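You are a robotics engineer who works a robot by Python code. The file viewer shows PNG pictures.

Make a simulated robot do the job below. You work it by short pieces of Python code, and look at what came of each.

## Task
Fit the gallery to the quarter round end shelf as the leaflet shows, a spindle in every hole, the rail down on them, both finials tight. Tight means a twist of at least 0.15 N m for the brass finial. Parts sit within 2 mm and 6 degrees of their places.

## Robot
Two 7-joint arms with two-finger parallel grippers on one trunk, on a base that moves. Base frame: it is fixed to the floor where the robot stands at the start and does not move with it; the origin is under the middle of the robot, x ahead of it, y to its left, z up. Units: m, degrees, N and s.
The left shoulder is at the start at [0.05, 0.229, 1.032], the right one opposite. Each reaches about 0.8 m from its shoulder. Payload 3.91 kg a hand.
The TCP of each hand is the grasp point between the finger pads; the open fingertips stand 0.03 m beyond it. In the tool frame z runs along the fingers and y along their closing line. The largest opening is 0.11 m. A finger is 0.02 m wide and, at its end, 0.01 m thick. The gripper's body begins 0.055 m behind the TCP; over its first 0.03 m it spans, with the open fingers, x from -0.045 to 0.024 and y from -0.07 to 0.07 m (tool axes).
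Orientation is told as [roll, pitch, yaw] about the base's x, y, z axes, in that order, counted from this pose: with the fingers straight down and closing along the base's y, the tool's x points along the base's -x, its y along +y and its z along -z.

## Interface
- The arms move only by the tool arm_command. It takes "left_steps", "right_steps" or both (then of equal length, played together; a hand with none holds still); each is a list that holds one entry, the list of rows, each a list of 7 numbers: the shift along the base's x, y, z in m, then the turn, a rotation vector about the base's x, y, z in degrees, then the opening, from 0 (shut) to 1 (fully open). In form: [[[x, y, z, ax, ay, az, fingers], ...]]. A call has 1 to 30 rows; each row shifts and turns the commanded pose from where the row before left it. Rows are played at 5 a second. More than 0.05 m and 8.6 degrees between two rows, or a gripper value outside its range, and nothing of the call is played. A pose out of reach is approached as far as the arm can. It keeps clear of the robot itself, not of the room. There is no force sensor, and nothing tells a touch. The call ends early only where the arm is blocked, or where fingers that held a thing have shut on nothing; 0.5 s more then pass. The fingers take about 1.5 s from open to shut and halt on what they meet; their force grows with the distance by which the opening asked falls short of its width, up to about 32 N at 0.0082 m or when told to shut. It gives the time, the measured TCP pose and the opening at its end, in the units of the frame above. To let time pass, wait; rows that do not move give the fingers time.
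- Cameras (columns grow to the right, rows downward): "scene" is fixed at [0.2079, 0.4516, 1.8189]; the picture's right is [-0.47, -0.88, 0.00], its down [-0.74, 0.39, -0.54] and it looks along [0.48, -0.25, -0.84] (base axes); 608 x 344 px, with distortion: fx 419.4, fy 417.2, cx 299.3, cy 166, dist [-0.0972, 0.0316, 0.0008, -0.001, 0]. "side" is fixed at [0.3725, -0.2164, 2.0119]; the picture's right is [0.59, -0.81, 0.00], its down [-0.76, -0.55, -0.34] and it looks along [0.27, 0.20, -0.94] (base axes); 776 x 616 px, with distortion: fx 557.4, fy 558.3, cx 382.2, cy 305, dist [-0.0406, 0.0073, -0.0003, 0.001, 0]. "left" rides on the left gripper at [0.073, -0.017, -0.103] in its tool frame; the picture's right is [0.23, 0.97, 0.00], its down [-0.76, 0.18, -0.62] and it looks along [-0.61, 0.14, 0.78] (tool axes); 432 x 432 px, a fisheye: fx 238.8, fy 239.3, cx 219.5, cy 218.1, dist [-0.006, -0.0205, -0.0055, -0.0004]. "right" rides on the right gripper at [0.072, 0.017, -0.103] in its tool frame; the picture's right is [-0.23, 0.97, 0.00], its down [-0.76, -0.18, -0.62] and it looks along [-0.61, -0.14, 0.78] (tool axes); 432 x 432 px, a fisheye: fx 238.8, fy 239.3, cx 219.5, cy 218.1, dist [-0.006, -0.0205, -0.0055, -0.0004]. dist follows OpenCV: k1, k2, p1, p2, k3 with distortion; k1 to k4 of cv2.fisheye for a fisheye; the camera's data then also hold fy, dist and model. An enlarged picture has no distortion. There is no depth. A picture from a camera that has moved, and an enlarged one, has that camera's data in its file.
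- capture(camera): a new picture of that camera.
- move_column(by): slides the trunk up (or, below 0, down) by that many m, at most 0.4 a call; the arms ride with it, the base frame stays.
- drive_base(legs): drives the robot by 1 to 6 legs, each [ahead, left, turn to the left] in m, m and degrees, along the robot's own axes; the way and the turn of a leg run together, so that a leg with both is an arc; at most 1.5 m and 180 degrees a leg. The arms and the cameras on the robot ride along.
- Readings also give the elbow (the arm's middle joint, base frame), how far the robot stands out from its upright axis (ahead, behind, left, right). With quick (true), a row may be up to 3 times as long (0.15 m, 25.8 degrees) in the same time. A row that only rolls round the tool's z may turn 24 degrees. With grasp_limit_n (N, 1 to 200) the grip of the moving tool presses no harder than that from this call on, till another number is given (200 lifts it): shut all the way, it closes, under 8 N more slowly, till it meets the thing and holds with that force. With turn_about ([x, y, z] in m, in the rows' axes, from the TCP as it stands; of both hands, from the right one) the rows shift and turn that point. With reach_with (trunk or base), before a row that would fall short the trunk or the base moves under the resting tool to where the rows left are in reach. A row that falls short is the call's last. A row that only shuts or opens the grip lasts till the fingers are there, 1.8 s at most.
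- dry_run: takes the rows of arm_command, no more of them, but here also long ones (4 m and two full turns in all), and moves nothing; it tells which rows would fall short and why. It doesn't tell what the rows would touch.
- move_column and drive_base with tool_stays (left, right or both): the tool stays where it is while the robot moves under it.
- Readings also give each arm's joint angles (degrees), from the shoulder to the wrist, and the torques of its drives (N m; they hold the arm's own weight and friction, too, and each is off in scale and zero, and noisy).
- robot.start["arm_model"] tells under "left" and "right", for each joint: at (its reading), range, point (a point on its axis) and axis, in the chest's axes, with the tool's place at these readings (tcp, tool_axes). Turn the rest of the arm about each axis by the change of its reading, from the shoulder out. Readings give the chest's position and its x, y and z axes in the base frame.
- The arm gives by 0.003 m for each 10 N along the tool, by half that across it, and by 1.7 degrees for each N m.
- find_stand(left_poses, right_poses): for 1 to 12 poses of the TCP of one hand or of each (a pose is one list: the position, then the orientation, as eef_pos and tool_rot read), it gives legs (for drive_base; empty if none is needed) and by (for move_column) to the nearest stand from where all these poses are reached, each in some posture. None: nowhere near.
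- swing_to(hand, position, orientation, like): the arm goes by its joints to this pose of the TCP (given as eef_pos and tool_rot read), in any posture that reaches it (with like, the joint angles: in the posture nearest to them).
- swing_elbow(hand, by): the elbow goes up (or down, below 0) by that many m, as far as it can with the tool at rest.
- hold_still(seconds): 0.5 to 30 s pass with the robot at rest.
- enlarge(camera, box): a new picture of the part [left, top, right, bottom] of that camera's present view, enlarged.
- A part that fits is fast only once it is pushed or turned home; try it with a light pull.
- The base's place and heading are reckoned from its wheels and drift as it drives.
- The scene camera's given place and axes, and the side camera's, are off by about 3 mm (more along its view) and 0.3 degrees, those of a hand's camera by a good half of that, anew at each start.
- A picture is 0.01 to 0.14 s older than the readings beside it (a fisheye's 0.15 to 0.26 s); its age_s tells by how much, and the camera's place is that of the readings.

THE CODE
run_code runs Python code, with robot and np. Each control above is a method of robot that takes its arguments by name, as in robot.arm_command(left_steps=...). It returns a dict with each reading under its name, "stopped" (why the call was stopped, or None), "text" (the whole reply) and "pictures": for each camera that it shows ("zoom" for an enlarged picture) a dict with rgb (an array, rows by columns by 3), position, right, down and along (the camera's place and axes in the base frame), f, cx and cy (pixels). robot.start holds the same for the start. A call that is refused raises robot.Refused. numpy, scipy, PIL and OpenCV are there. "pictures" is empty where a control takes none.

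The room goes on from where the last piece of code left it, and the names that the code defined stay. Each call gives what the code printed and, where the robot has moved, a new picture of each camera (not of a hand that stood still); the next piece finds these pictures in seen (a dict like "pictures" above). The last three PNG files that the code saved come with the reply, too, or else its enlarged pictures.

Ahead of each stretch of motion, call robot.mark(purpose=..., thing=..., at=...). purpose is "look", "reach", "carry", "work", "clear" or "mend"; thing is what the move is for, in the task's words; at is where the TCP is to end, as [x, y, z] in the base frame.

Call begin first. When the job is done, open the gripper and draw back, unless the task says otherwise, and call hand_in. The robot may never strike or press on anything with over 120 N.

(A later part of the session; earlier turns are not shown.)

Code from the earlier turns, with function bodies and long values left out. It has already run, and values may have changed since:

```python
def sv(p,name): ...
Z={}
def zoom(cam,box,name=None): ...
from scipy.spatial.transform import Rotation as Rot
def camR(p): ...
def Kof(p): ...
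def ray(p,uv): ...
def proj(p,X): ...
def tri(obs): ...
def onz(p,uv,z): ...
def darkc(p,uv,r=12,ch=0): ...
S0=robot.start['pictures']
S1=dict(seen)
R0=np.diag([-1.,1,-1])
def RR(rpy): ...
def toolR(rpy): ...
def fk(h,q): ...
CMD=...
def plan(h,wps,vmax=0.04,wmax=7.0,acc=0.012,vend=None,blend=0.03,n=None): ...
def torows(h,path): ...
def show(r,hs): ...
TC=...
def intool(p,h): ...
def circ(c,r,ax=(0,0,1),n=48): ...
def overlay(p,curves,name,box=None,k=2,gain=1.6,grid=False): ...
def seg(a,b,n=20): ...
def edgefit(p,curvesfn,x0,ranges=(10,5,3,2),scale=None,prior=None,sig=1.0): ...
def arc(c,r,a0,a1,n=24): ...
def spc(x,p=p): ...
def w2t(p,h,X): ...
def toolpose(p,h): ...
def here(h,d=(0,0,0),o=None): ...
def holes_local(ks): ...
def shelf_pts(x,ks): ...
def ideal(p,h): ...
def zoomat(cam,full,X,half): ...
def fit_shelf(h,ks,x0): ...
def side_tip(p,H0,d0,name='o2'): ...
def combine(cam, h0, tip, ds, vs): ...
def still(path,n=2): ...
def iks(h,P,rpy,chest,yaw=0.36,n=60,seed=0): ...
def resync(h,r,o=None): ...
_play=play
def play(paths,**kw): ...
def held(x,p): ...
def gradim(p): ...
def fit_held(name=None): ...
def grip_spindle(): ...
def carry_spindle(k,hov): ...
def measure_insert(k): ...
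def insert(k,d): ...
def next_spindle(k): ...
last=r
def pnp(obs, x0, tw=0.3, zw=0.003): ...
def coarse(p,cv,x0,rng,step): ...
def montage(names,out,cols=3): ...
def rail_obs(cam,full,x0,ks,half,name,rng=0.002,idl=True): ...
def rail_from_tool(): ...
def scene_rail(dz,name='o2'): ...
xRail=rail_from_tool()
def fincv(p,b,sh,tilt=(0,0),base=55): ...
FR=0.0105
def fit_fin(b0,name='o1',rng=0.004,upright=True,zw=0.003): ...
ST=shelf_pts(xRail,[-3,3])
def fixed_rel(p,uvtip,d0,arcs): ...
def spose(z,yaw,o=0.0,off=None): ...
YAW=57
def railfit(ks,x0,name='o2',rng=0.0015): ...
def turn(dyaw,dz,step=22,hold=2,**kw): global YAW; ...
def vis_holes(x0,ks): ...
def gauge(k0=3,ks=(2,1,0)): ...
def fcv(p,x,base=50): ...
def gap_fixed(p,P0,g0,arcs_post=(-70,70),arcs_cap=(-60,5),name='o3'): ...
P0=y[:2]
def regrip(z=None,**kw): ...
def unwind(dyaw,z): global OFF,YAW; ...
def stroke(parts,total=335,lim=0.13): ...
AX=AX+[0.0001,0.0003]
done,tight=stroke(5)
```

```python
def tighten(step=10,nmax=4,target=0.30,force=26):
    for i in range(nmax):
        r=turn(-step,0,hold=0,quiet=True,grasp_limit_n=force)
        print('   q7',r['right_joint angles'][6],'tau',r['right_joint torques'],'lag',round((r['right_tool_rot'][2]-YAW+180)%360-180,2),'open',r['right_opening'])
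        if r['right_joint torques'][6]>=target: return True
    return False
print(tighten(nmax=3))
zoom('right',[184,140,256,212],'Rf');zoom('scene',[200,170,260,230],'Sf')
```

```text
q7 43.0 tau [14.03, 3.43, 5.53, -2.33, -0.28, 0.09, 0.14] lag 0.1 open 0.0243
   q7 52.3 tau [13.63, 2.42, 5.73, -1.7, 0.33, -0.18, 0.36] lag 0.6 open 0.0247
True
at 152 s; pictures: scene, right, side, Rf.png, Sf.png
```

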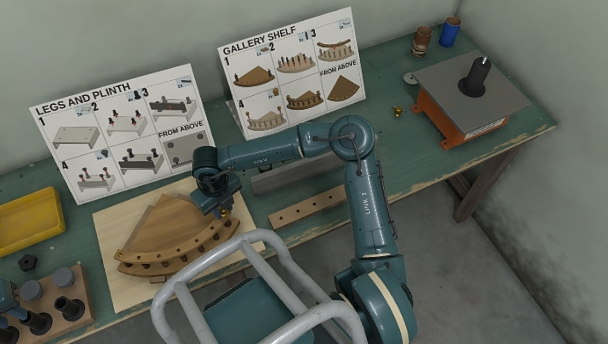

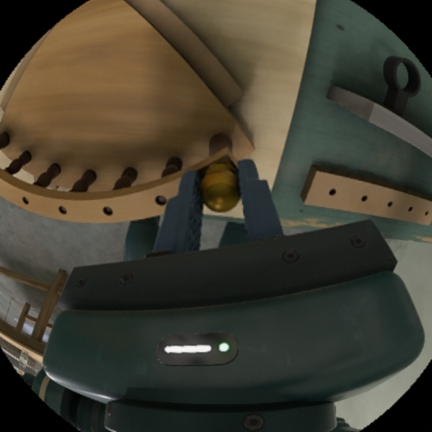

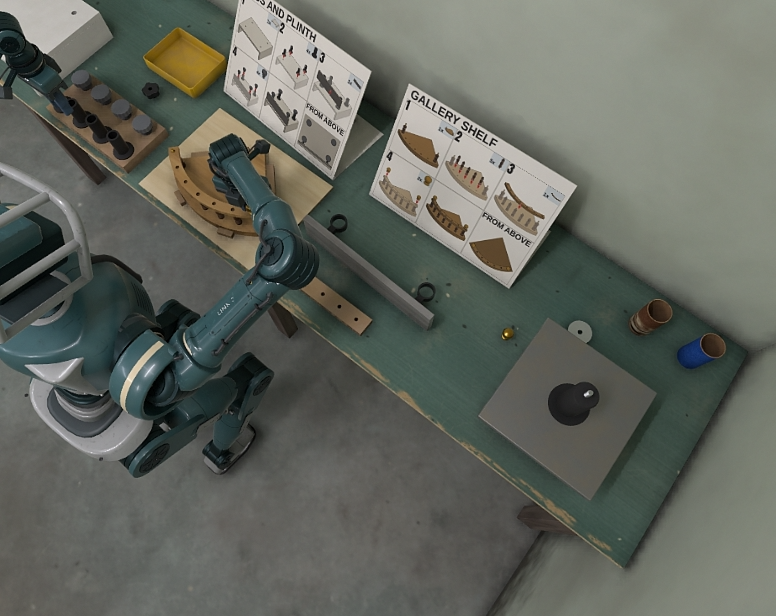

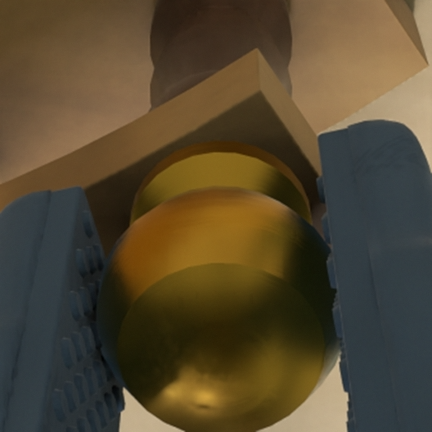

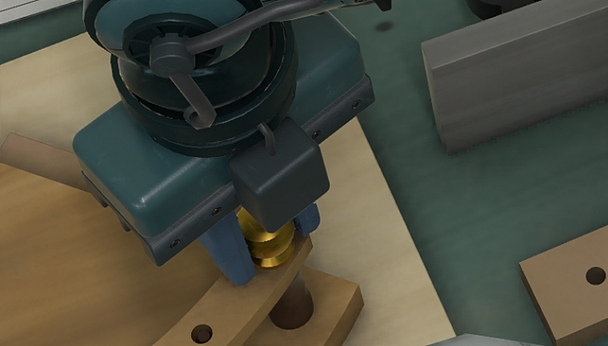

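```python
r=robot.hold_still(seconds=0.5);print(r['right_joint torques'],r['right_tool_rot'],YAW)
p=Z['fin_side']
F2s=onz(p,(669.5,195.5),0.807);F1s=onz(p,(105,447),0.807);print(F1s,F2s)
for z in (0.90,0.913):
    A=onz(p,(775,306),z);B=onz(p,(555,615),z);n=np.cross(A-B,[0,0,1]);n/=np.linalg.norm(n);print(z,A,B,'dist',(F2s-A)@n)
def tool_curves(P,rpy):
    R=toolR(rpy);f=lambda v:(R@np.array(v,float).T).T+P
    cs=[]
    for z in (-0.055,-0.085):
        q=[[0.024,-0.052,z],[0.024,0.052,z],[-0.045,0.052,z],[-0.045,-0.052,z]]
        cs+=[f(seg(q[i],q[(i+1)%4],25)) for i in range(4)]
    cs+=[f(circ([0.0744,0.0167,-0.107],0.001,n=8)),f(circ([0,0,-0.11],0.045))]
    return cs
overlay(Z['g2'],tool_curves(np.array([0.405,-0.097,1.121])+[-0.001,-0.002,0],[0,0,0]),'o1',k=1.8,gain=1.8)
cs=tool_curves(np.array([0.351,0.225,1.122])+[0.001,0.001,0],[0,0,0]);cs[-2]=cs[-2]+[0,-0.0334,0]
overlay(Z['g1'],cs,'o2',k=1.3,gain=1.8)
overlay(Z['Sf'],tool_curves(np.array([0.7135,0.4005,0.908]),[0,0,YAW-0.8]),'o3',k=1.8,gain=1.8)
```

```text
[13.37, 2.67, 6.03, -1.73, 0.35, -0.07, 0.25] [-0.1, 0.1, -163.6] -164.0
[ 0.6469 -0.1247  0.807 ] [ 0.8365 -0.2342  0.807 ]
0.9 [ 0.7889 -0.2795  0.9   ] [ 0.6636 -0.2751  0.9   ] dist -0.0468967626389112
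0.913 [ 0.784  -0.2787  0.913 ] [ 0.6602 -0.2744  0.913 ] dist -0.04633053424114544
at 153 s; pictures: scene, side, o1.png, o2.png, o3.png
```

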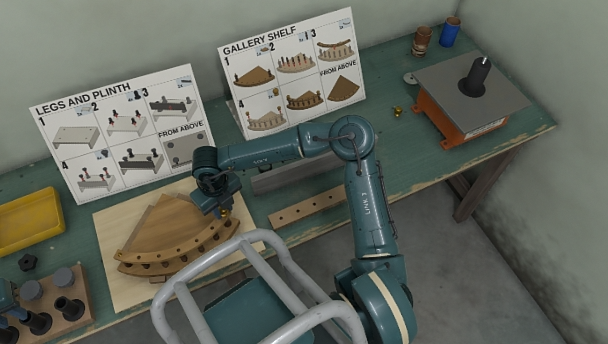

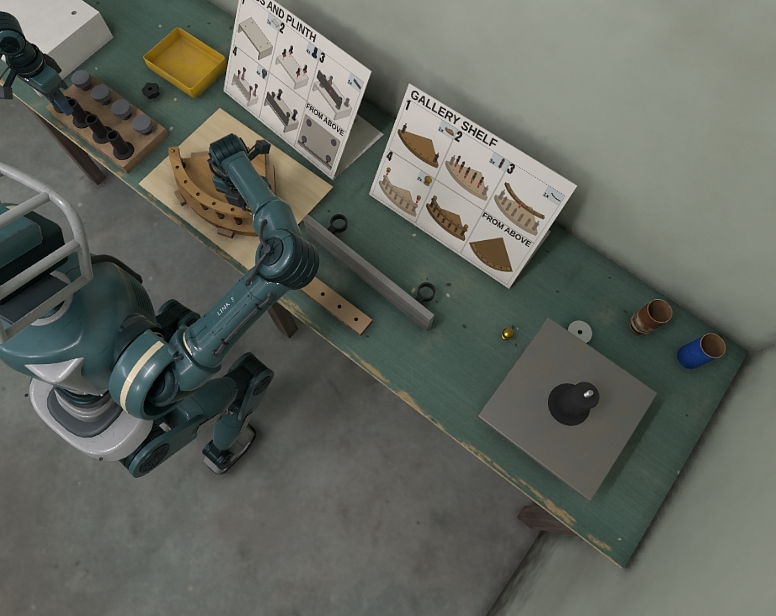

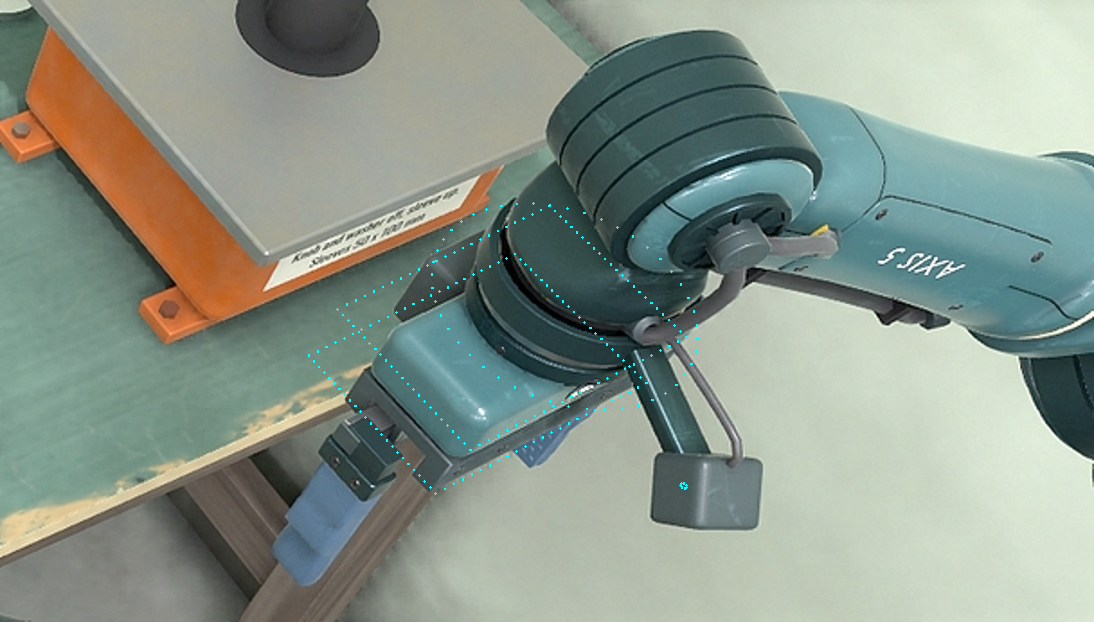

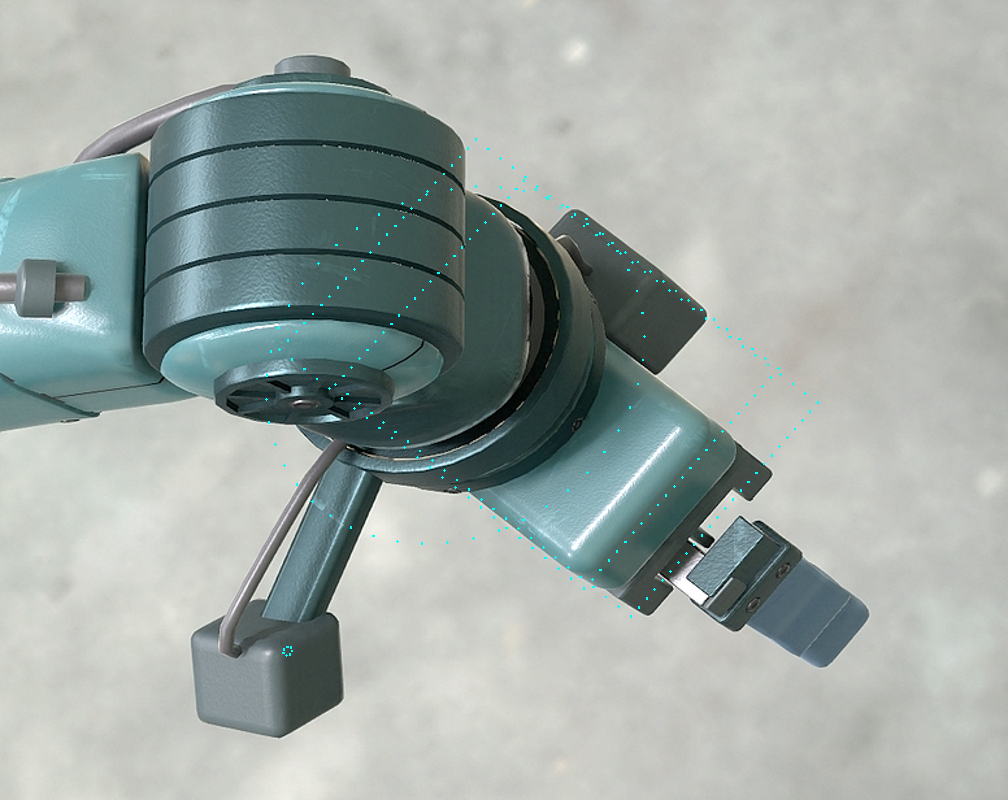

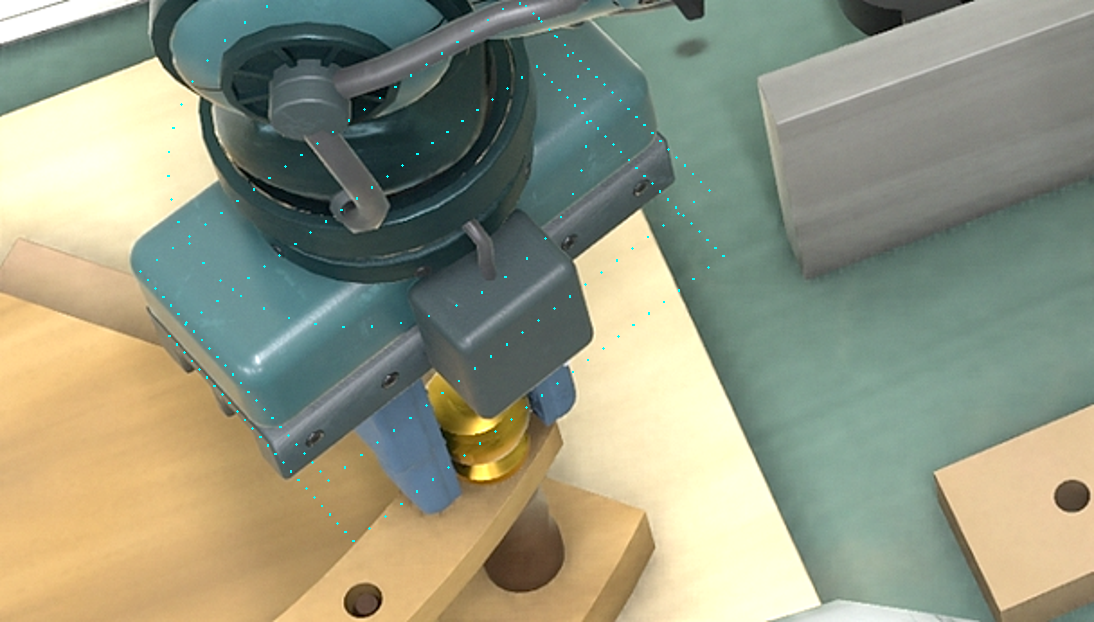

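```python
F2=np.r_[np.array([0.6557,-0.117])+RR([0,0,0.9]).apply(F2s-F1s)[:2],0.7805];print(F2)
c=CMD['right']['p'].copy();DR=np.array([0.06,-0.17,0])
hov=F2+[0,0.005,0];hov[2]=0.97
pr=plan('right',[([c[0],c[1],0.985],[0,0,YAW+4],0.40),(hov-DR,[0,0,-91.2],0.40)],vmax=0.045,acc=0.01,vend=0.012,blend=0.03)
t=robot.dry_run(right_steps=[torows('right',pr)])['text'];print(t);assert 'every row' in t
robot.mark(purpose='clear',thing='finial',at=[float(c[0]),float(c[1]),0.985])
play({'right':[here('right',(0,0,0),0.38)]})
pr=plan('right',[([c[0],c[1],0.985],[0,0,YAW+4],0.40),(hov-DR,[0,0,-91.2],0.40)],vmax=0.045,acc=0.01,vend=0.012,blend=0.03)
robot.mark(purpose='reach',thing='finial',at=[float(hov[0]),float(hov[1]),0.819])
play({'right':pr})
hd=np.arctan2(last['chest axes'][0][1],last['chest axes'][0][0]);leg=Rot.from_rotvec([0,0,-hd]).apply(DR)
r=robot.drive_base(legs=[[float(leg[0]),float(leg[1]),0]]);print(r['text']);last=r
r=robot.hold_still(seconds=0.5);last=r
resync('left',r);resync('right',r)
zoom('right',[150,70,290,240],'F2h')
```

```text
[ 0.847  -0.2236  0.7805]
every row is in reach
right pos [0.7177, 0.4108, 0.9081] rot [-0.2, 0.0, -164.1] open 0.0417 err mm [ 2.1  0.7 -1.6] q [118.1, 19.5, -113.6, 95.8, -64.2, 75.2, 52.9] tau [13.71, 2.41, 5.98, -1.65, 0.14, -0.07, -0.01] elbow [0.5956, 0.1407, 1.1621]
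t 153.6 stopped None chest [0.2713, 0.4519, 1.0319]
right pos [0.7859, -0.0483, 0.9689] rot [0.3, 0.1, -91.2] open 0.0446 err mm [-1.1  0.3 -1.1] q [118.4, 59.2, -112.6, 59.6, -78.8, 98.7, -88.9] tau [12.32, -2.76, 5.59, 0.45, 0.08, -0.19, 0.01] elbow [0.4912, -0.0304, 1.1078]
t 157.2 stopped None chest [0.2713, 0.4518, 1.0316]
clock: 159.6
left_eef_pos: [0.6861, 0.7094, 1.01]
left_tool_rot: [0.0, 0.0, 0.9]
left_opening: 0.0274
left_joint angles: [-24.2, 104.2, 46.1, 104.3, 108.4, -106.6, 24.8]
left_joint torques: [8.21, 12.96, 4.87, -1.86, 0.07, -0.02, -0.04]
left_elbow: [0.4173, 0.8113, 1.1072]
right_eef_pos: [0.8465, -0.2194, 0.9682]
right_tool_rot: [0.3, 0.0, -91.2]
right_opening: 0.0446
right_joint angles: [118.4, 59.2, -112.7, 59.7, -78.8, 98.6, -88.7]
right_joint torques: [12.18, -3.25, 5.78, 0.12, 0.13, -0.09, -0.04]
right_elbow: [0.5499, -0.1998, 1.1086]
trunk travel left (down, up): [-0.252, 0.251]
robot x, y, heading: [0.3303, 0.2814, 1.6]
stands out: [0.56, 0.295, 0.591, 0.558]
chest position: [0.3309, 0.2799, 1.031]
chest axes: [[0.9997, 0.0256, -0.0002], [-0.0256, 0.9997, 0.0001], [0.0002, -0.0001, 1.0]]
left [0.6867 0.7088 1.0101] [-0.0082  0.0205  0.8917]
right [ 0.8464 -0.2204  0.9662] [  0.3116   0.0691 -91.2227]
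at 160 s; pictures: scene, right, left, side, F2h.png
```

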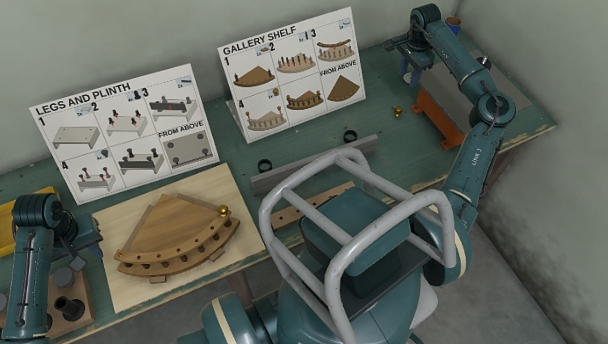

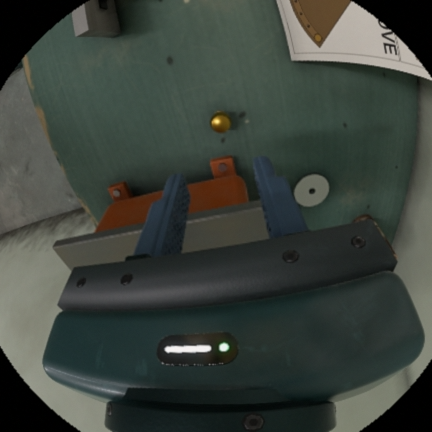

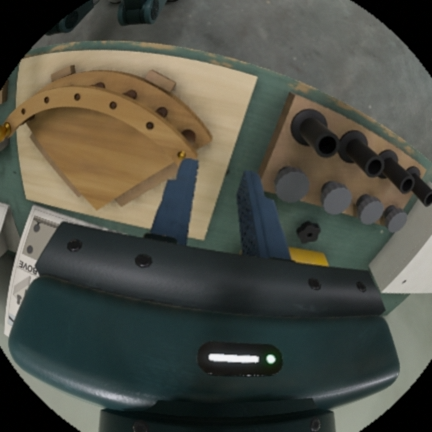

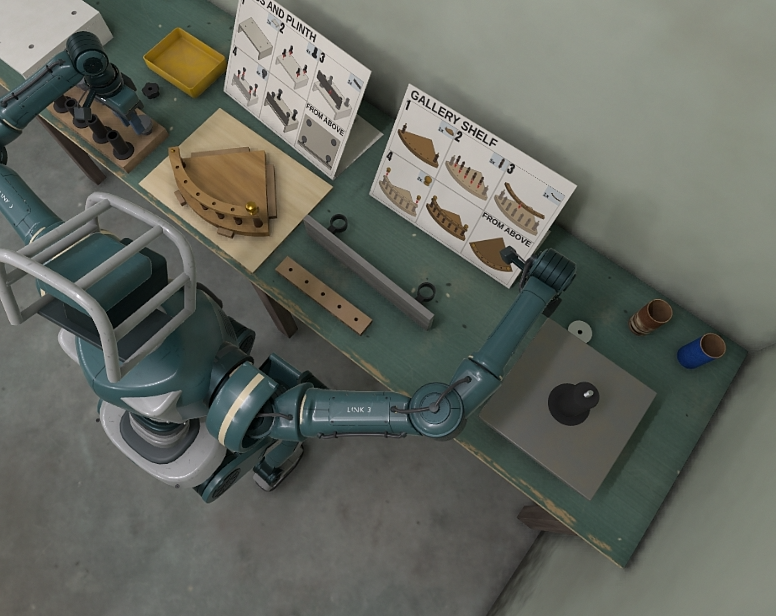

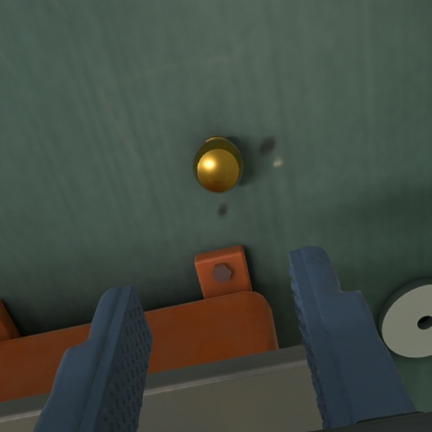

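```python
TC0={'left':np.array([0.073,-0.017,-0.103]),'right':np.array([0.0725,0.017,-0.103])}
def toolpose(p,h):
    R=camR(p)@camR(TC[h]).T;return p['position']-R@TC0[h],Rot.from_matrix(R@R0).as_euler('xyz',degrees=True)
resync('right',last)
FB=0.003;FH=0.0273
xg=fit_fin(F2,rng=0.006,zw=0.0003)
p=ideal(Z['F2h'],'right')
for z in (0.908,0.912):
    A=onz(p,(146,392),z);B=onz(p,(308,365),z);C=onz(p,(0,419),z);print(z,A,B,C,np.degrees(np.arctan2(*(B-C)[1::-1])))
for z in (0.896,0.900,0.904): print('low edge',z,onz(p,(148,374),z),onz(p,(304,346),z))
p=zoom('right',[180,190,270,250],'edge');overlay(p,[],'o2',k=2,gain=2,grid=20)
p=zoom('side',[150,120,300,270],'a');gap_fixed(zoomat('side',S0['side'],[0.717,0.402,0.89],36),P0,0.0,name='o3')
```

```text
right [ 0.8463 -0.2195  0.9683] [  0.3116   0.0691 -91.2227]
  finial foot [ 847.9085 -220.6883  780.4588] rel [   1.6012   -1.1997 -187.8568] tool [ -1.3918   0.6049 187.8613] tilt deg [-0.  0.] 0.15
0.908 [ 0.8026 -0.2721  0.908 ] [ 0.8709 -0.2752  0.908 ] [ 0.7354 -0.2705  0.908 ] -2.005809511794468
0.912 [ 0.8041 -0.2691  0.912 ] [ 0.8708 -0.2721  0.912 ] [ 0.7384 -0.2675  0.912 ] -2.0058095117944483
low edge 0.896 [ 0.8024 -0.2716  0.896 ] [ 0.8712 -0.2741  0.896 ]
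low edge 0.9 [ 0.8038 -0.2688  0.9   ] [ 0.871  -0.2712  0.9   ]
low edge 0.904 [ 0.8052 -0.266   0.904 ] [ 0.8708 -0.2684  0.904 ]
  post [715.3703 400.648 ] 0.09 gap mm 0.05 0.23
at 160 s; pictures: o2.png, a.png, o3.png
```

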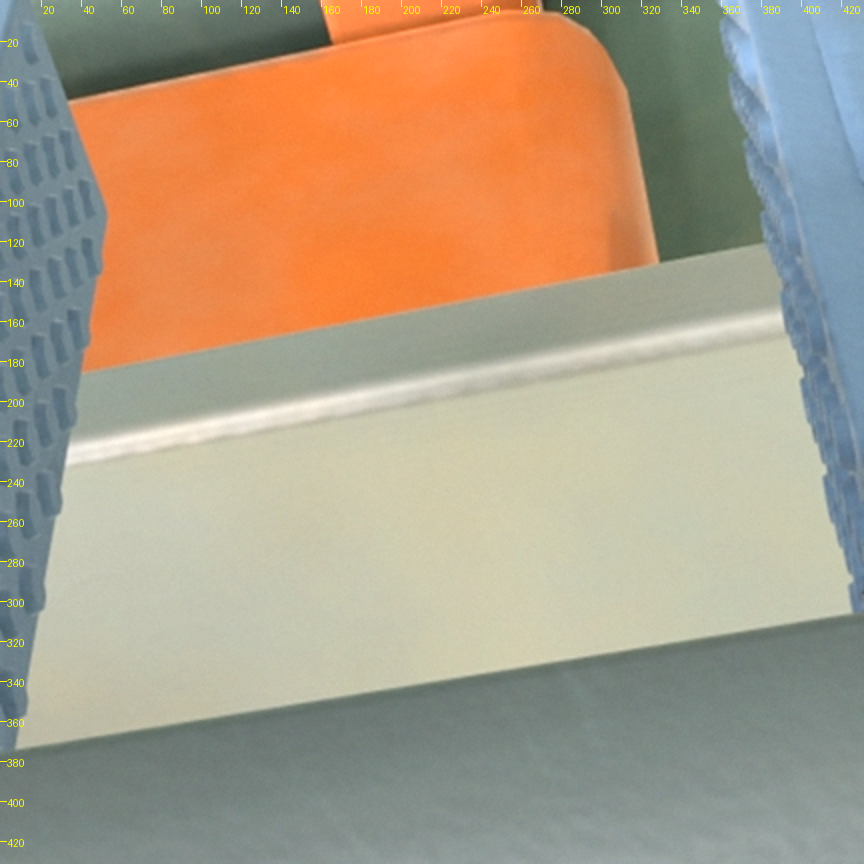

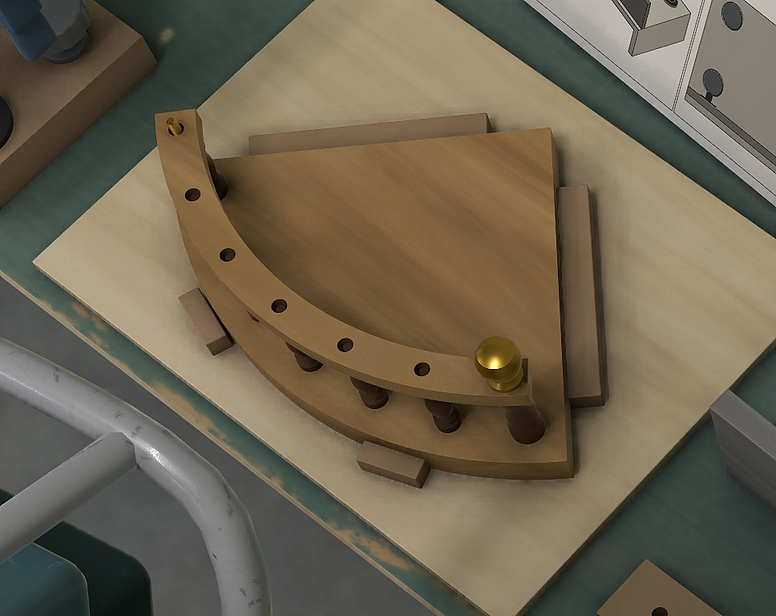

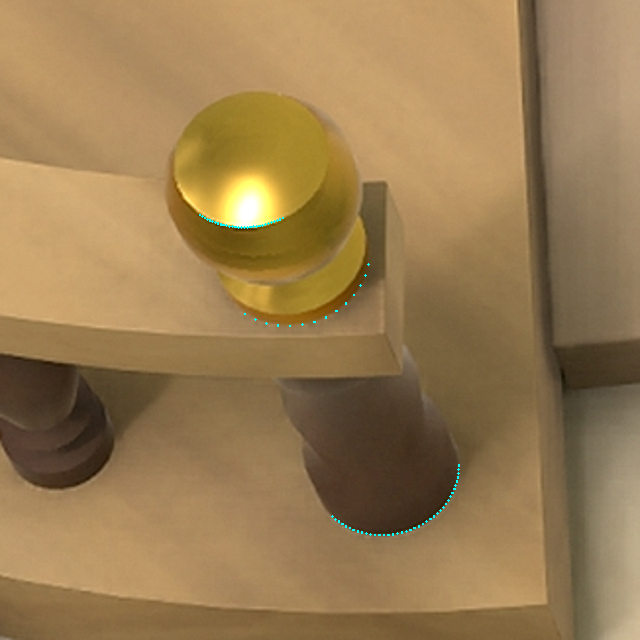

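```python
g=np.array([0.8480,-0.2163,0.8185])
r=play({'right':still(plan('right',[([g[0],g[1]+0.001,0.90],[-0.1,0,-91.7],0.38),(g,None,None)],vmax=0.028,acc=0.009,vend=0.005),2)})
xg2=fit_fin(xg[:3],rng=0.003,zw=0.001)
zoom('scene',[380,60,450,130],'a')
```

```text
right pos [0.8496, -0.2184, 0.8179] rot [0.2, -0.2, -91.9] open 0.0417 err mm [ 1.6 -2.1 -0.6] q [101.5, 62.5, -113.4, 65.6, -79.7, 80.1, -85.6] tau [11.8, -0.84, 6.07, -0.08, 0.16, -0.07, -0.04] elbow [0.5503, -0.2096, 1.0581]
t 162.5 stopped None chest [0.3308, 0.2796, 1.031]
  finial foot [ 847.6273 -221.0522  779.5466] rel [ -0.3727  -4.7522 -38.9534] tool [-4.7611 -0.1635 38.9537] tilt deg [0.   0.34] 0.19
at 163 s; pictures: scene, right, side, o1.png, a.png
```

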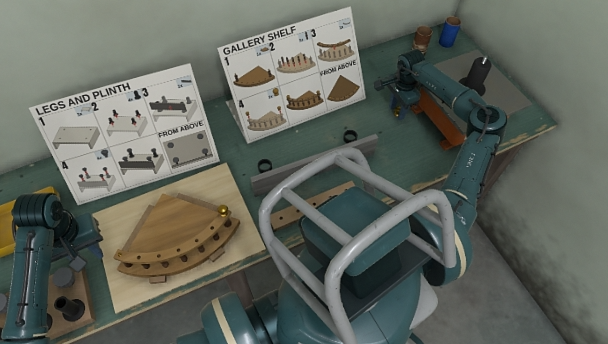

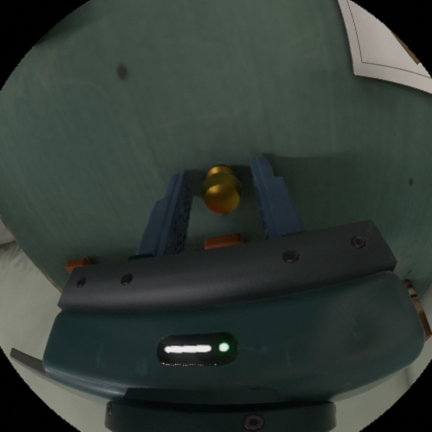

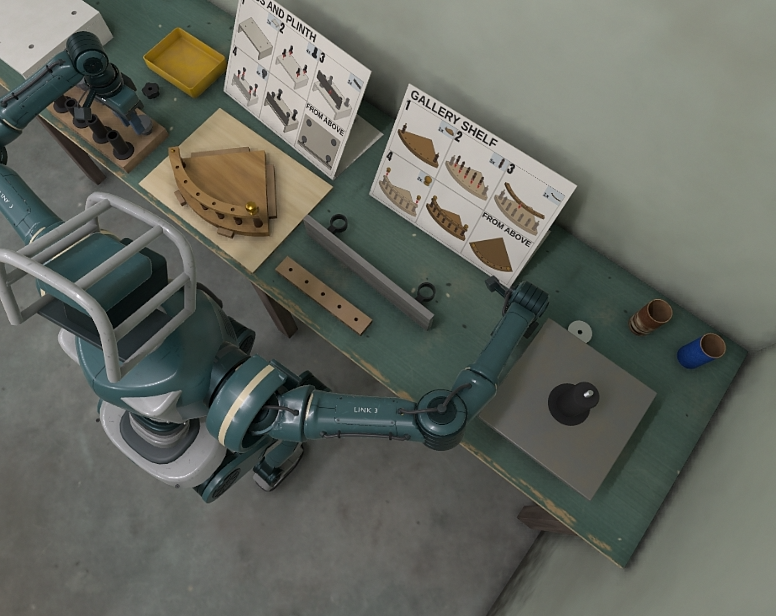

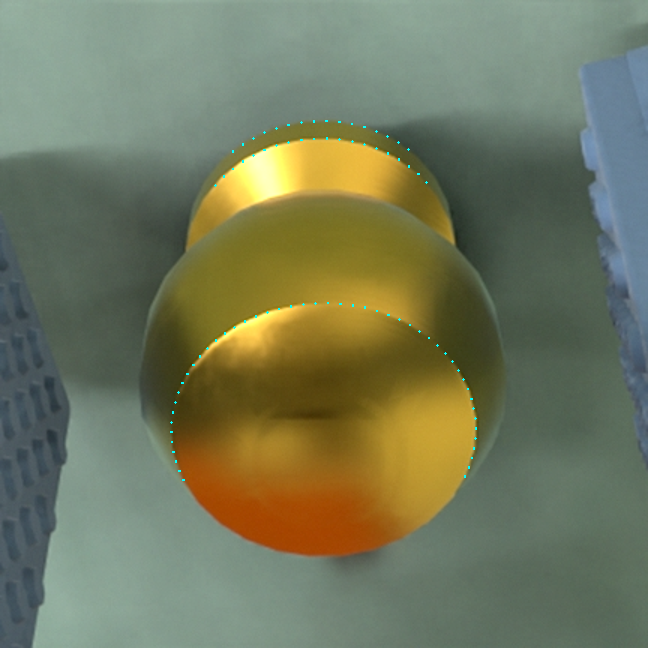

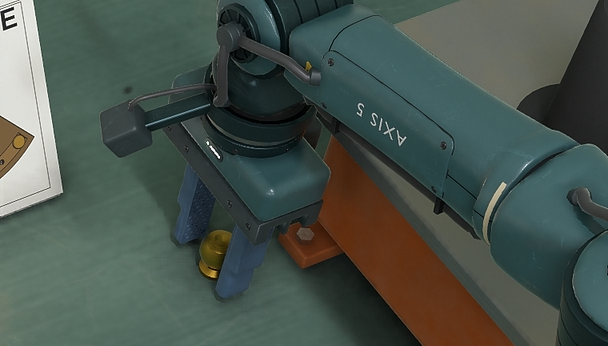

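```python
r=play({'right':[here('right',(-0.0002,0,-0.0005),0.30),here('right',(-0.0002,0,-0.0005),0.0)]},grasp_limit_n=16)
xg3=fit_fin(xg2[:3],rng=0.002,zw=0.001,upright=False)
def camat(h,P,rpy):
    R=toolR(rpy);q=dict(S1[h]);q['position']=np.array(P)+R@TC[h]['position']
    for k in ('right','down','along'): q[k]=R@TC[h][k]
    return q
q=camat('right',[0.716,0.41,0.914],[0,0,-146])
for a in [(22,238),(52,285),(45,340)]: print('floor thing',onz(q,a,0),ray(q,a)[1])
q=camat('left',[0.626,0.881,1.0095],[0,0,0.87])
print('box',tri([(q,(372,182)),(S0['side'],(38,95))]),tri([(q,(398,207)),(S0['side'],(22,76))]))
c=CMD['right']['p'].copy();DR=np.array([-0.05,0.37,0]);hov=np.array([0.726-0.003,0.679-0.0035,0.965])
pr=plan('right',[(c+[0,0.004,0.03],None,None),(c+[-0.005,0.04,0.13],None,None),(hov-DR,[0,0,50],None)],vmax=0.042,wmax=8.4,acc=0.009,vend=0.012,blend=0.04)
print(len(pr));_play({'right':pr},dry=True)
```

```text
right pos [0.8501, -0.2185, 0.8181] rot [-0.2, 0.1, -91.8] open 0.0248 err mm [ 2.3 -2.2  0.1] q [101.3, 62.1, -113.3, 64.8, -79.3, 80.5, -86.0] tau [12.04, -0.13, 5.9, 0.23, 0.18, -0.1, -0.02] elbow [0.5539, -0.2068, 1.0561]
t 163.9 stopped None chest [0.3308, 0.2796, 1.031]
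  finial foot [ 847.6921 -221.188   779.0424] rel [ -0.1079  -4.888  -38.9576] tool [-4.889   0.1051 38.9575] tilt deg [-0.2   0.74] 0.14
floor thing [-0.7417  1.58    0.    ] [-0.7063  0.5277 -0.4719]
floor thing [-1.3243  1.3689  0.    ] [-0.8367  0.369  -0.4047]
floor thing [-3.9683  2.22    0.    ] [-0.918   0.3441 -0.1972]
box (array([0.6779, 1.2236, 0.7386]), [5.1, 5.1]) (array([0.6916, 1.2902, 0.7731]), [7.04, 7.04])
24
every row is in reach
at 164 s; pictures: scene, right, side, o1.png
```

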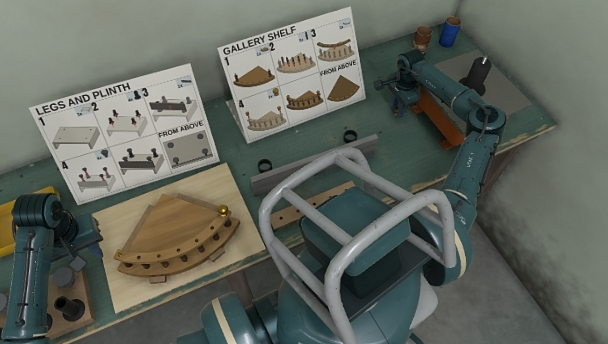

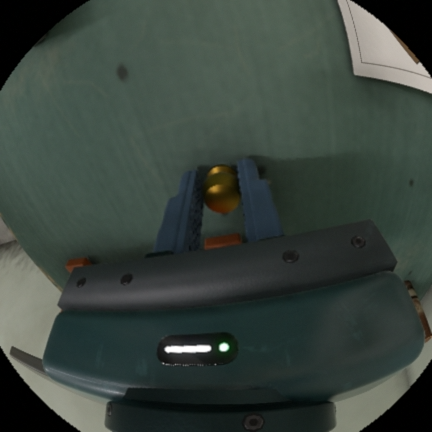

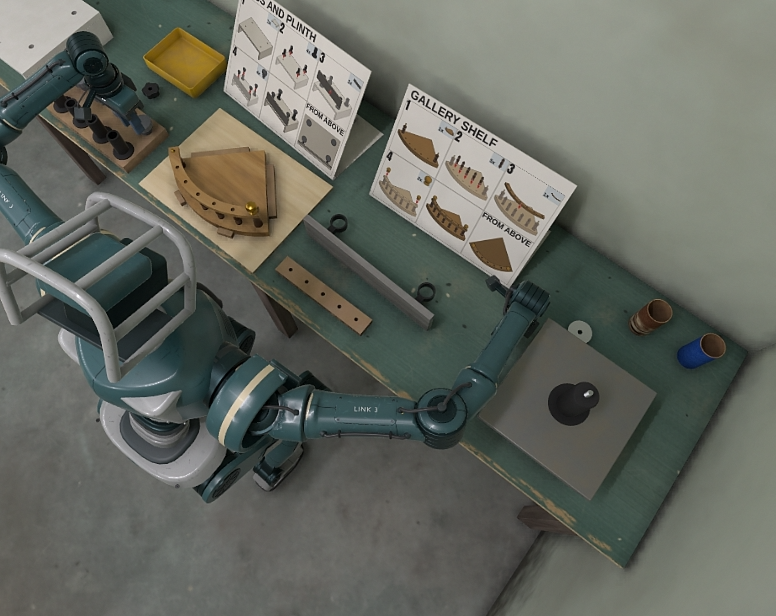

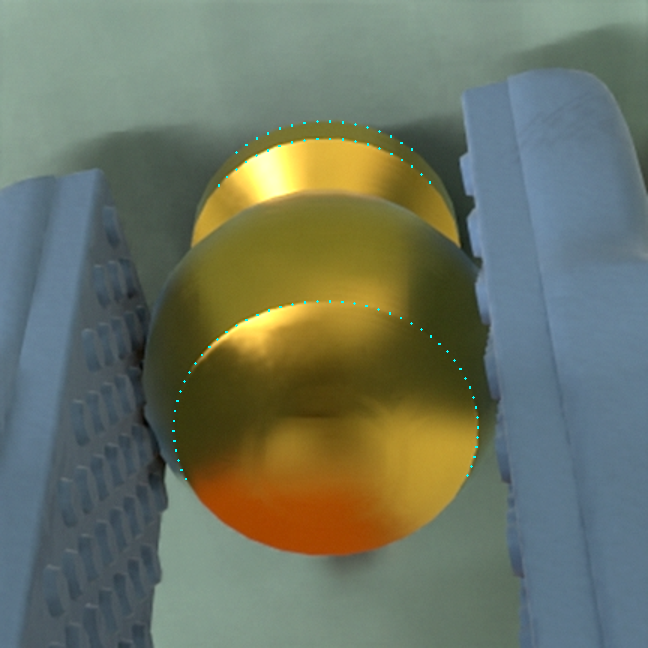

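```python
robot.mark(purpose='carry',thing='finial',at=[0.723,0.675,0.918])
r=play({'right':pr})
assert r['right_opening']>0.02
hd=np.arctan2(last['chest axes'][0][1],last['chest axes'][0][0]);leg=Rot.from_rotvec([0,0,-hd]).apply(DR)
r=robot.drive_base(legs=[[float(leg[0]),float(leg[1]),0]]);print(r['text'])
r=robot.hold_still(seconds=0.5);last=r
resync('left',r);resync('right',r)
def footguess(t): return CMD['right']['p']+CMD['right']['R'].as_matrix()@R0@np.array(t)
xg4=fit_fin(footguess([-0.0049,0,0.039]),rng=0.002,zw=0.001,upright=False)
full=ideal(S1['right'],'right');p=ideal(zoomat('right',full,ST[0]+[0,0,0.005],34),'right');Z['st']=p;overlay(p,[circ(ST[0],0.00455,n=20)],'o2',k=2,gain=1.5,grid=20)
zoom('scene',[90,220,150,280],'Sf')
```

```text
right pos [0.7745, 0.306, 0.9659] rot [0.0, 0.1, 49.8] open 0.0248 err mm [1.5 0.5 0.9] q [110.0, 10.5, -93.2, 84.0, -70.4, 92.7, -154.9] tau [14.38, 3.39, 6.83, -1.22, 0.12, 0.01, -0.04] elbow [0.6772, 0.0234, 1.135]
t 169.0 stopped None chest [0.3309, 0.2797, 1.0305]
clock: 172.9
left_eef_pos: [0.6399, 1.0744, 1.0093]
left_tool_rot: [0.0, -0.1, 0.7]
left_opening: 0.0274
left_joint angles: [-24.2, 104.2, 46.1, 104.2, 108.5, -106.7, 24.8]
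left_joint torques: [8.39, 14.0, 4.94, -1.84, 0.07, -0.05, 0.0]
left_elbow: [0.3712, 1.1765, 1.1078]
right_eef_pos: [0.7258, 0.6705, 0.9655]
right_tool_rot: [0.1, 0.1, 49.3]
right_opening: 0.0248
right_joint angles: [110.0, 10.6, -93.2, 84.1, -70.4, 92.6, -154.8]
right_joint torques: [13.96, 3.76, 6.83, -0.68, 0.16, -0.13, -0.05]
right_elbow: [0.6273, 0.387, 1.1351]
trunk travel left (down, up): [-0.251, 0.252]
robot x, y, heading: [0.2817, 0.6466, 0.8]
stands out: [0.502, 0.295, 0.59, 0.324]
chest position: [0.2821, 0.6457, 1.0311]
chest axes: [[0.9998, 0.0216, -0.0003], [-0.0216, 0.9998, 0.0004], [0.0003, -0.0004, 1.0]]
left [0.6397 1.0756 1.0099] [ 0.0129 -0.0266  0.6956]
right [0.7254 0.6706 0.965 ] [ 0.0747  0.106  49.3669]
  finial foot [728.4924 674.3206 925.894 ] rel [  3.0603   3.7586 -39.0779] tool [-4.9176  0.0743 39.069 ] tilt deg [-0.12 -0.69] 0.11
at 173 s; pictures: scene, right, left, side, o1.png, o2.png, Sf.png
```

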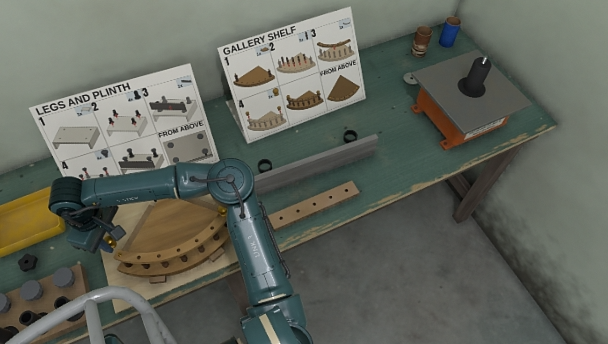

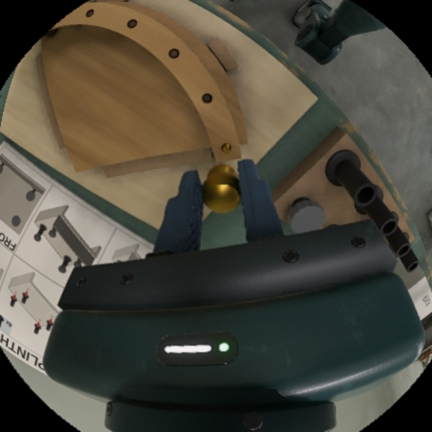

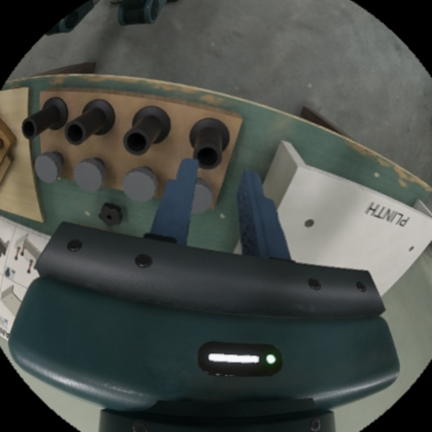

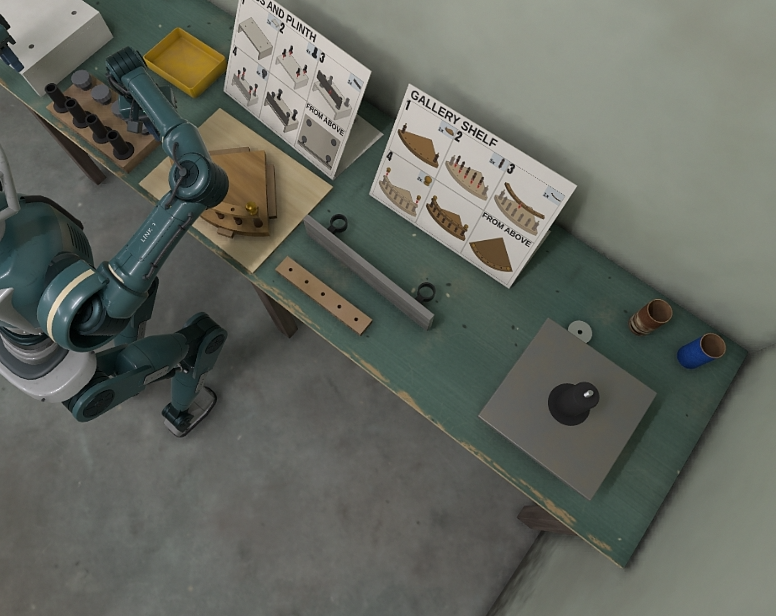

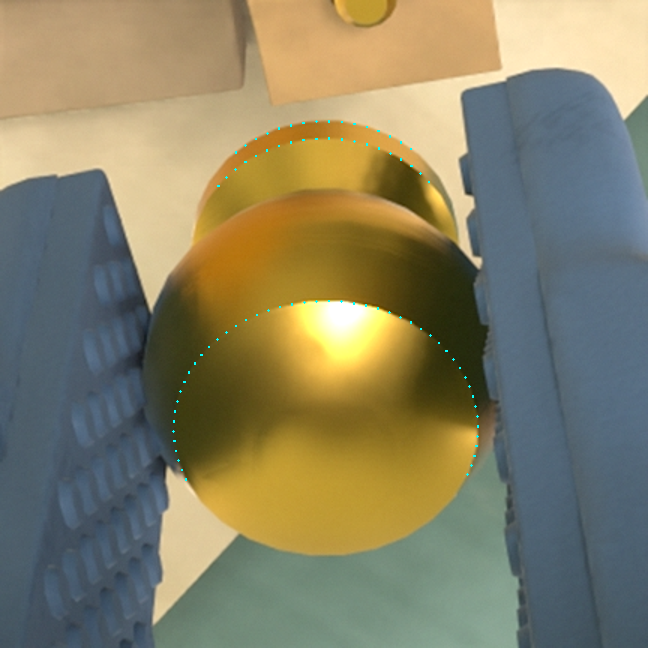

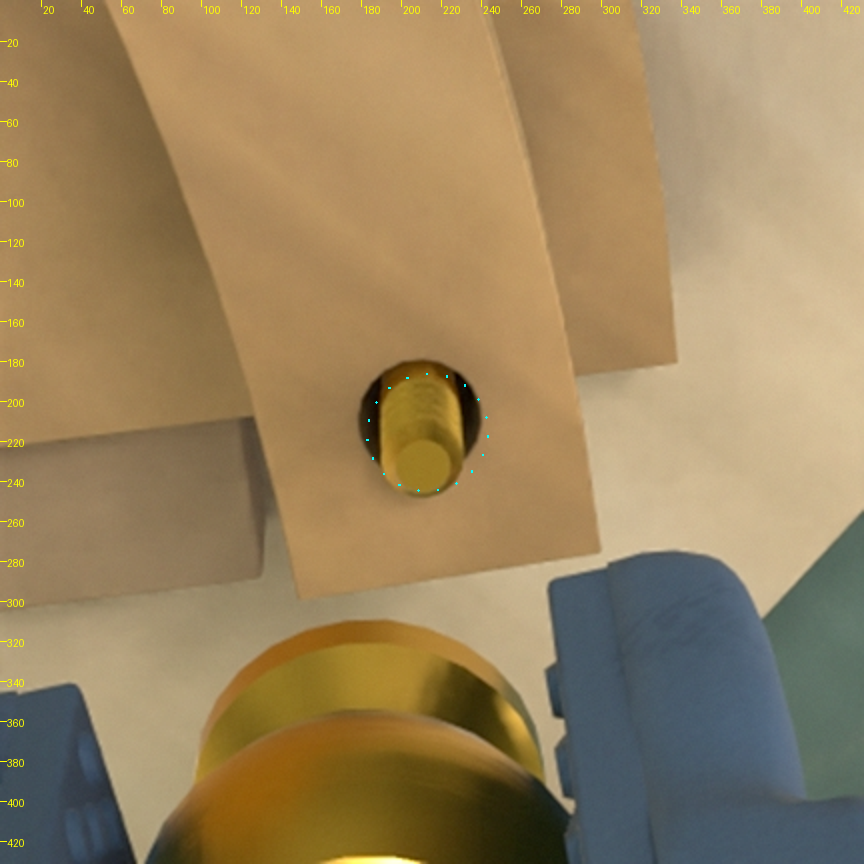

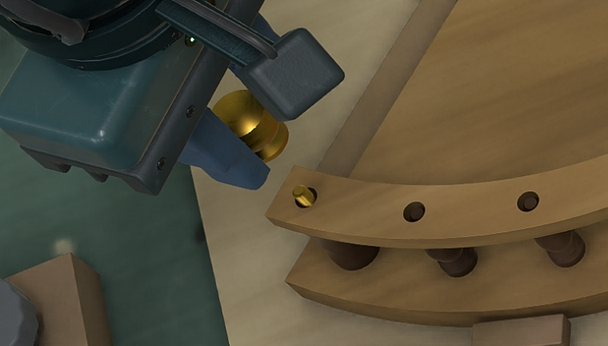

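```python
x0=xRail.copy();x0[5]=-1.9;x0[:3]+=onz(Z['st'],(209.5,208),ST[0][2])-shelf_pts(x0,[-3])[0]
obs=rail_obs('right',full,x0,[-3,-2,-1,0],30,'o2',rng=0.002)
xr=pnp(obs,x0,tw=0.2,zw=0.003);Hc=shelf_pts(xr,[-3])[0];print('hole',Hc*1000)
p=Z['st']
T=onz(p,(211,232),Hc[2]+0.010);y,res=edgefit(p,lambda y:[arc([y[0],y[1],T[2]],y[2],0,350,30)],[T[0],T[1],0.002],ranges=(2,1.5),sig=0.7);T=np.r_[y[:2],T[2]];print('stud tip',T*1000,y[2],res)
print('need',(T-xg4[:3])*1000)
d0=xg4[:3]-T
ps=Z['Sf'];Ts=onz(ps,(299.5,190.3),0.883);y,res=edgefit(ps,lambda y:[arc([y[0],y[1],0.883],0.002,0,350,30)],Ts[:2],ranges=(1.5,1),sig=0.5);uv=proj(ps,np.r_[y,0.883])[0];print(uv)
d2,v2,c2=fixed_rel(ps,uv,d0,(-10,70,-10,110));overlay(ps,c2,'o1',box=[205,80,330,220],k=6,gain=1.4)
```

```text
right -3 [724.5539 676.6517] 0.1
  right -2 [697.7879 637.137 ] 0.35
  right -1 [680.5344 592.562 ] 0.23
  right 0 [673.7524 545.4337] 0.2
  pose [673.8552 544.8887 872.2939] [ 0.1008 -0.0055 -1.5305] res mm [0.05 0.05 0.07 0.06]
hole [724.9344 676.9172 872.5331]
stud tip [724.4805 676.7414 882.5331] 0.001990786958137753 0.1085277143753945
need [ -4.0119   2.4208 -43.3609]
[297.7196 189.7986]
[ 3.76   -1.6194 43.3609] 0.46369809267278944
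at 173 s; pictures: o2.png, o1.png
```

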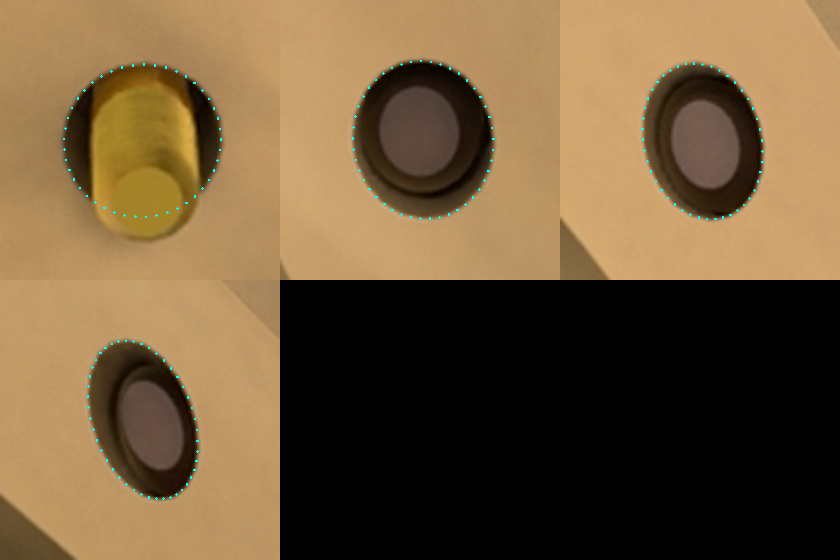

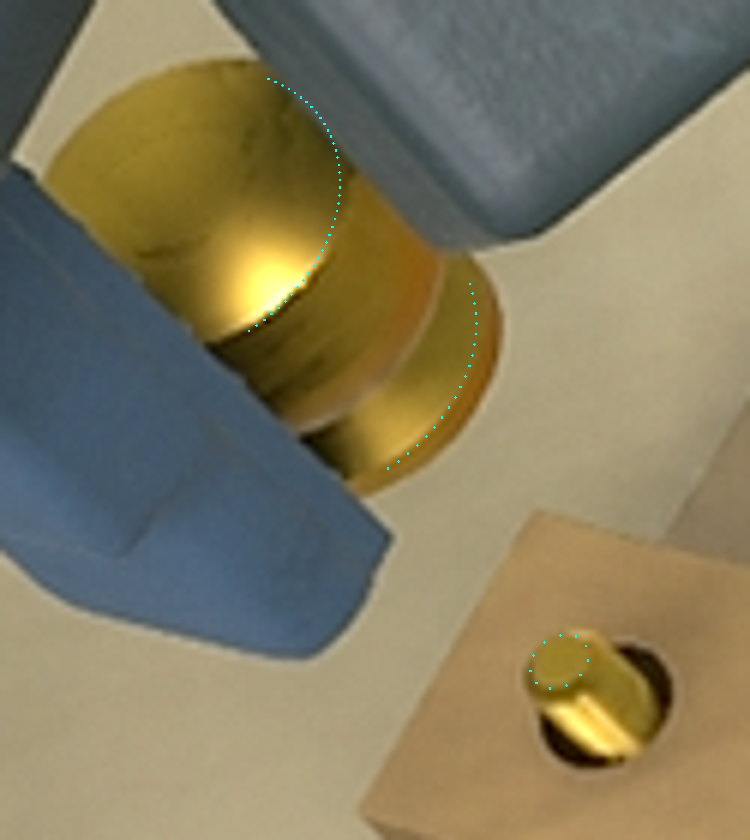

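```python
OFF=np.array([-0.0049,0.0001,0.0]);AX=xg4[:2]+[-0.0039,0.0023];TILT=RR([0,0,0]);YAW=60
ZTIP=CMD['right']['p'][2]-0.0433
r=play({'right':still(plan('right',[(spose(ZTIP+0.004,YAW)[0],spose(0,YAW)[1],None)],vmax=0.014,acc=0.007,vend=0.005),2)})
xr_=railfit([-2,-1],xr,rng=0.002)
sh=shelf_pts(xr_,[-3])[0]-shelf_pts(xr,[-3])[0];print('stud seems shifted',sh*1000)
gauge(-3,(-2,-1,0))
ps=zoom('scene',[90,220,150,280],'Sf');Ts=onz(ps,uv,0.883);b=Ts+[0,0,0.004];a=np.degrees(np.arctan2(ps['position'][1]-b[1],ps['position'][0]-b[0]))
overlay(ps,[arc(b,FR,a-10,a+90,16),arc(b+[0,0,FH],FR,a-10,a+110,20)],'o1',box=[235,120,345,230],k=7,gain=1.4)
```

```text
right pos [0.7213, 0.6734, 0.9247] rot [0.2, 0.2, 60.0] open 0.0248 err mm [-0.9  1.1 -1. ] q [105.7, 11.1, -94.4, 87.2, -74.3, 89.6, -163.3] tau [14.76, 3.43, 7.17, -0.41, 0.25, 0.03, 0.01] elbow [0.6343, 0.3837, 1.1106]
t 174.8 stopped None chest [0.2819, 0.6462, 1.0311]
  right -2 [698.6713 637.5521] 0.16
  right -1 [681.335  592.4468] 0.1
  pose [674.62   545.0464 873.4185] [ 0.0035 -0.0007 -1.4151] res mm [0. 0.]
stud seems shifted [0.4989 0.2605 0.8942]
  right -2 [698.6732 637.5531] 0.21
  right -1 [681.3349 592.4469] 0.1
  rail seems shifted [0.6171 0.1838 1.0287] TCP above rail 52.11017983995802
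at 175 s; pictures: scene, right, side, o2.png, Sf.png, o1.png
```

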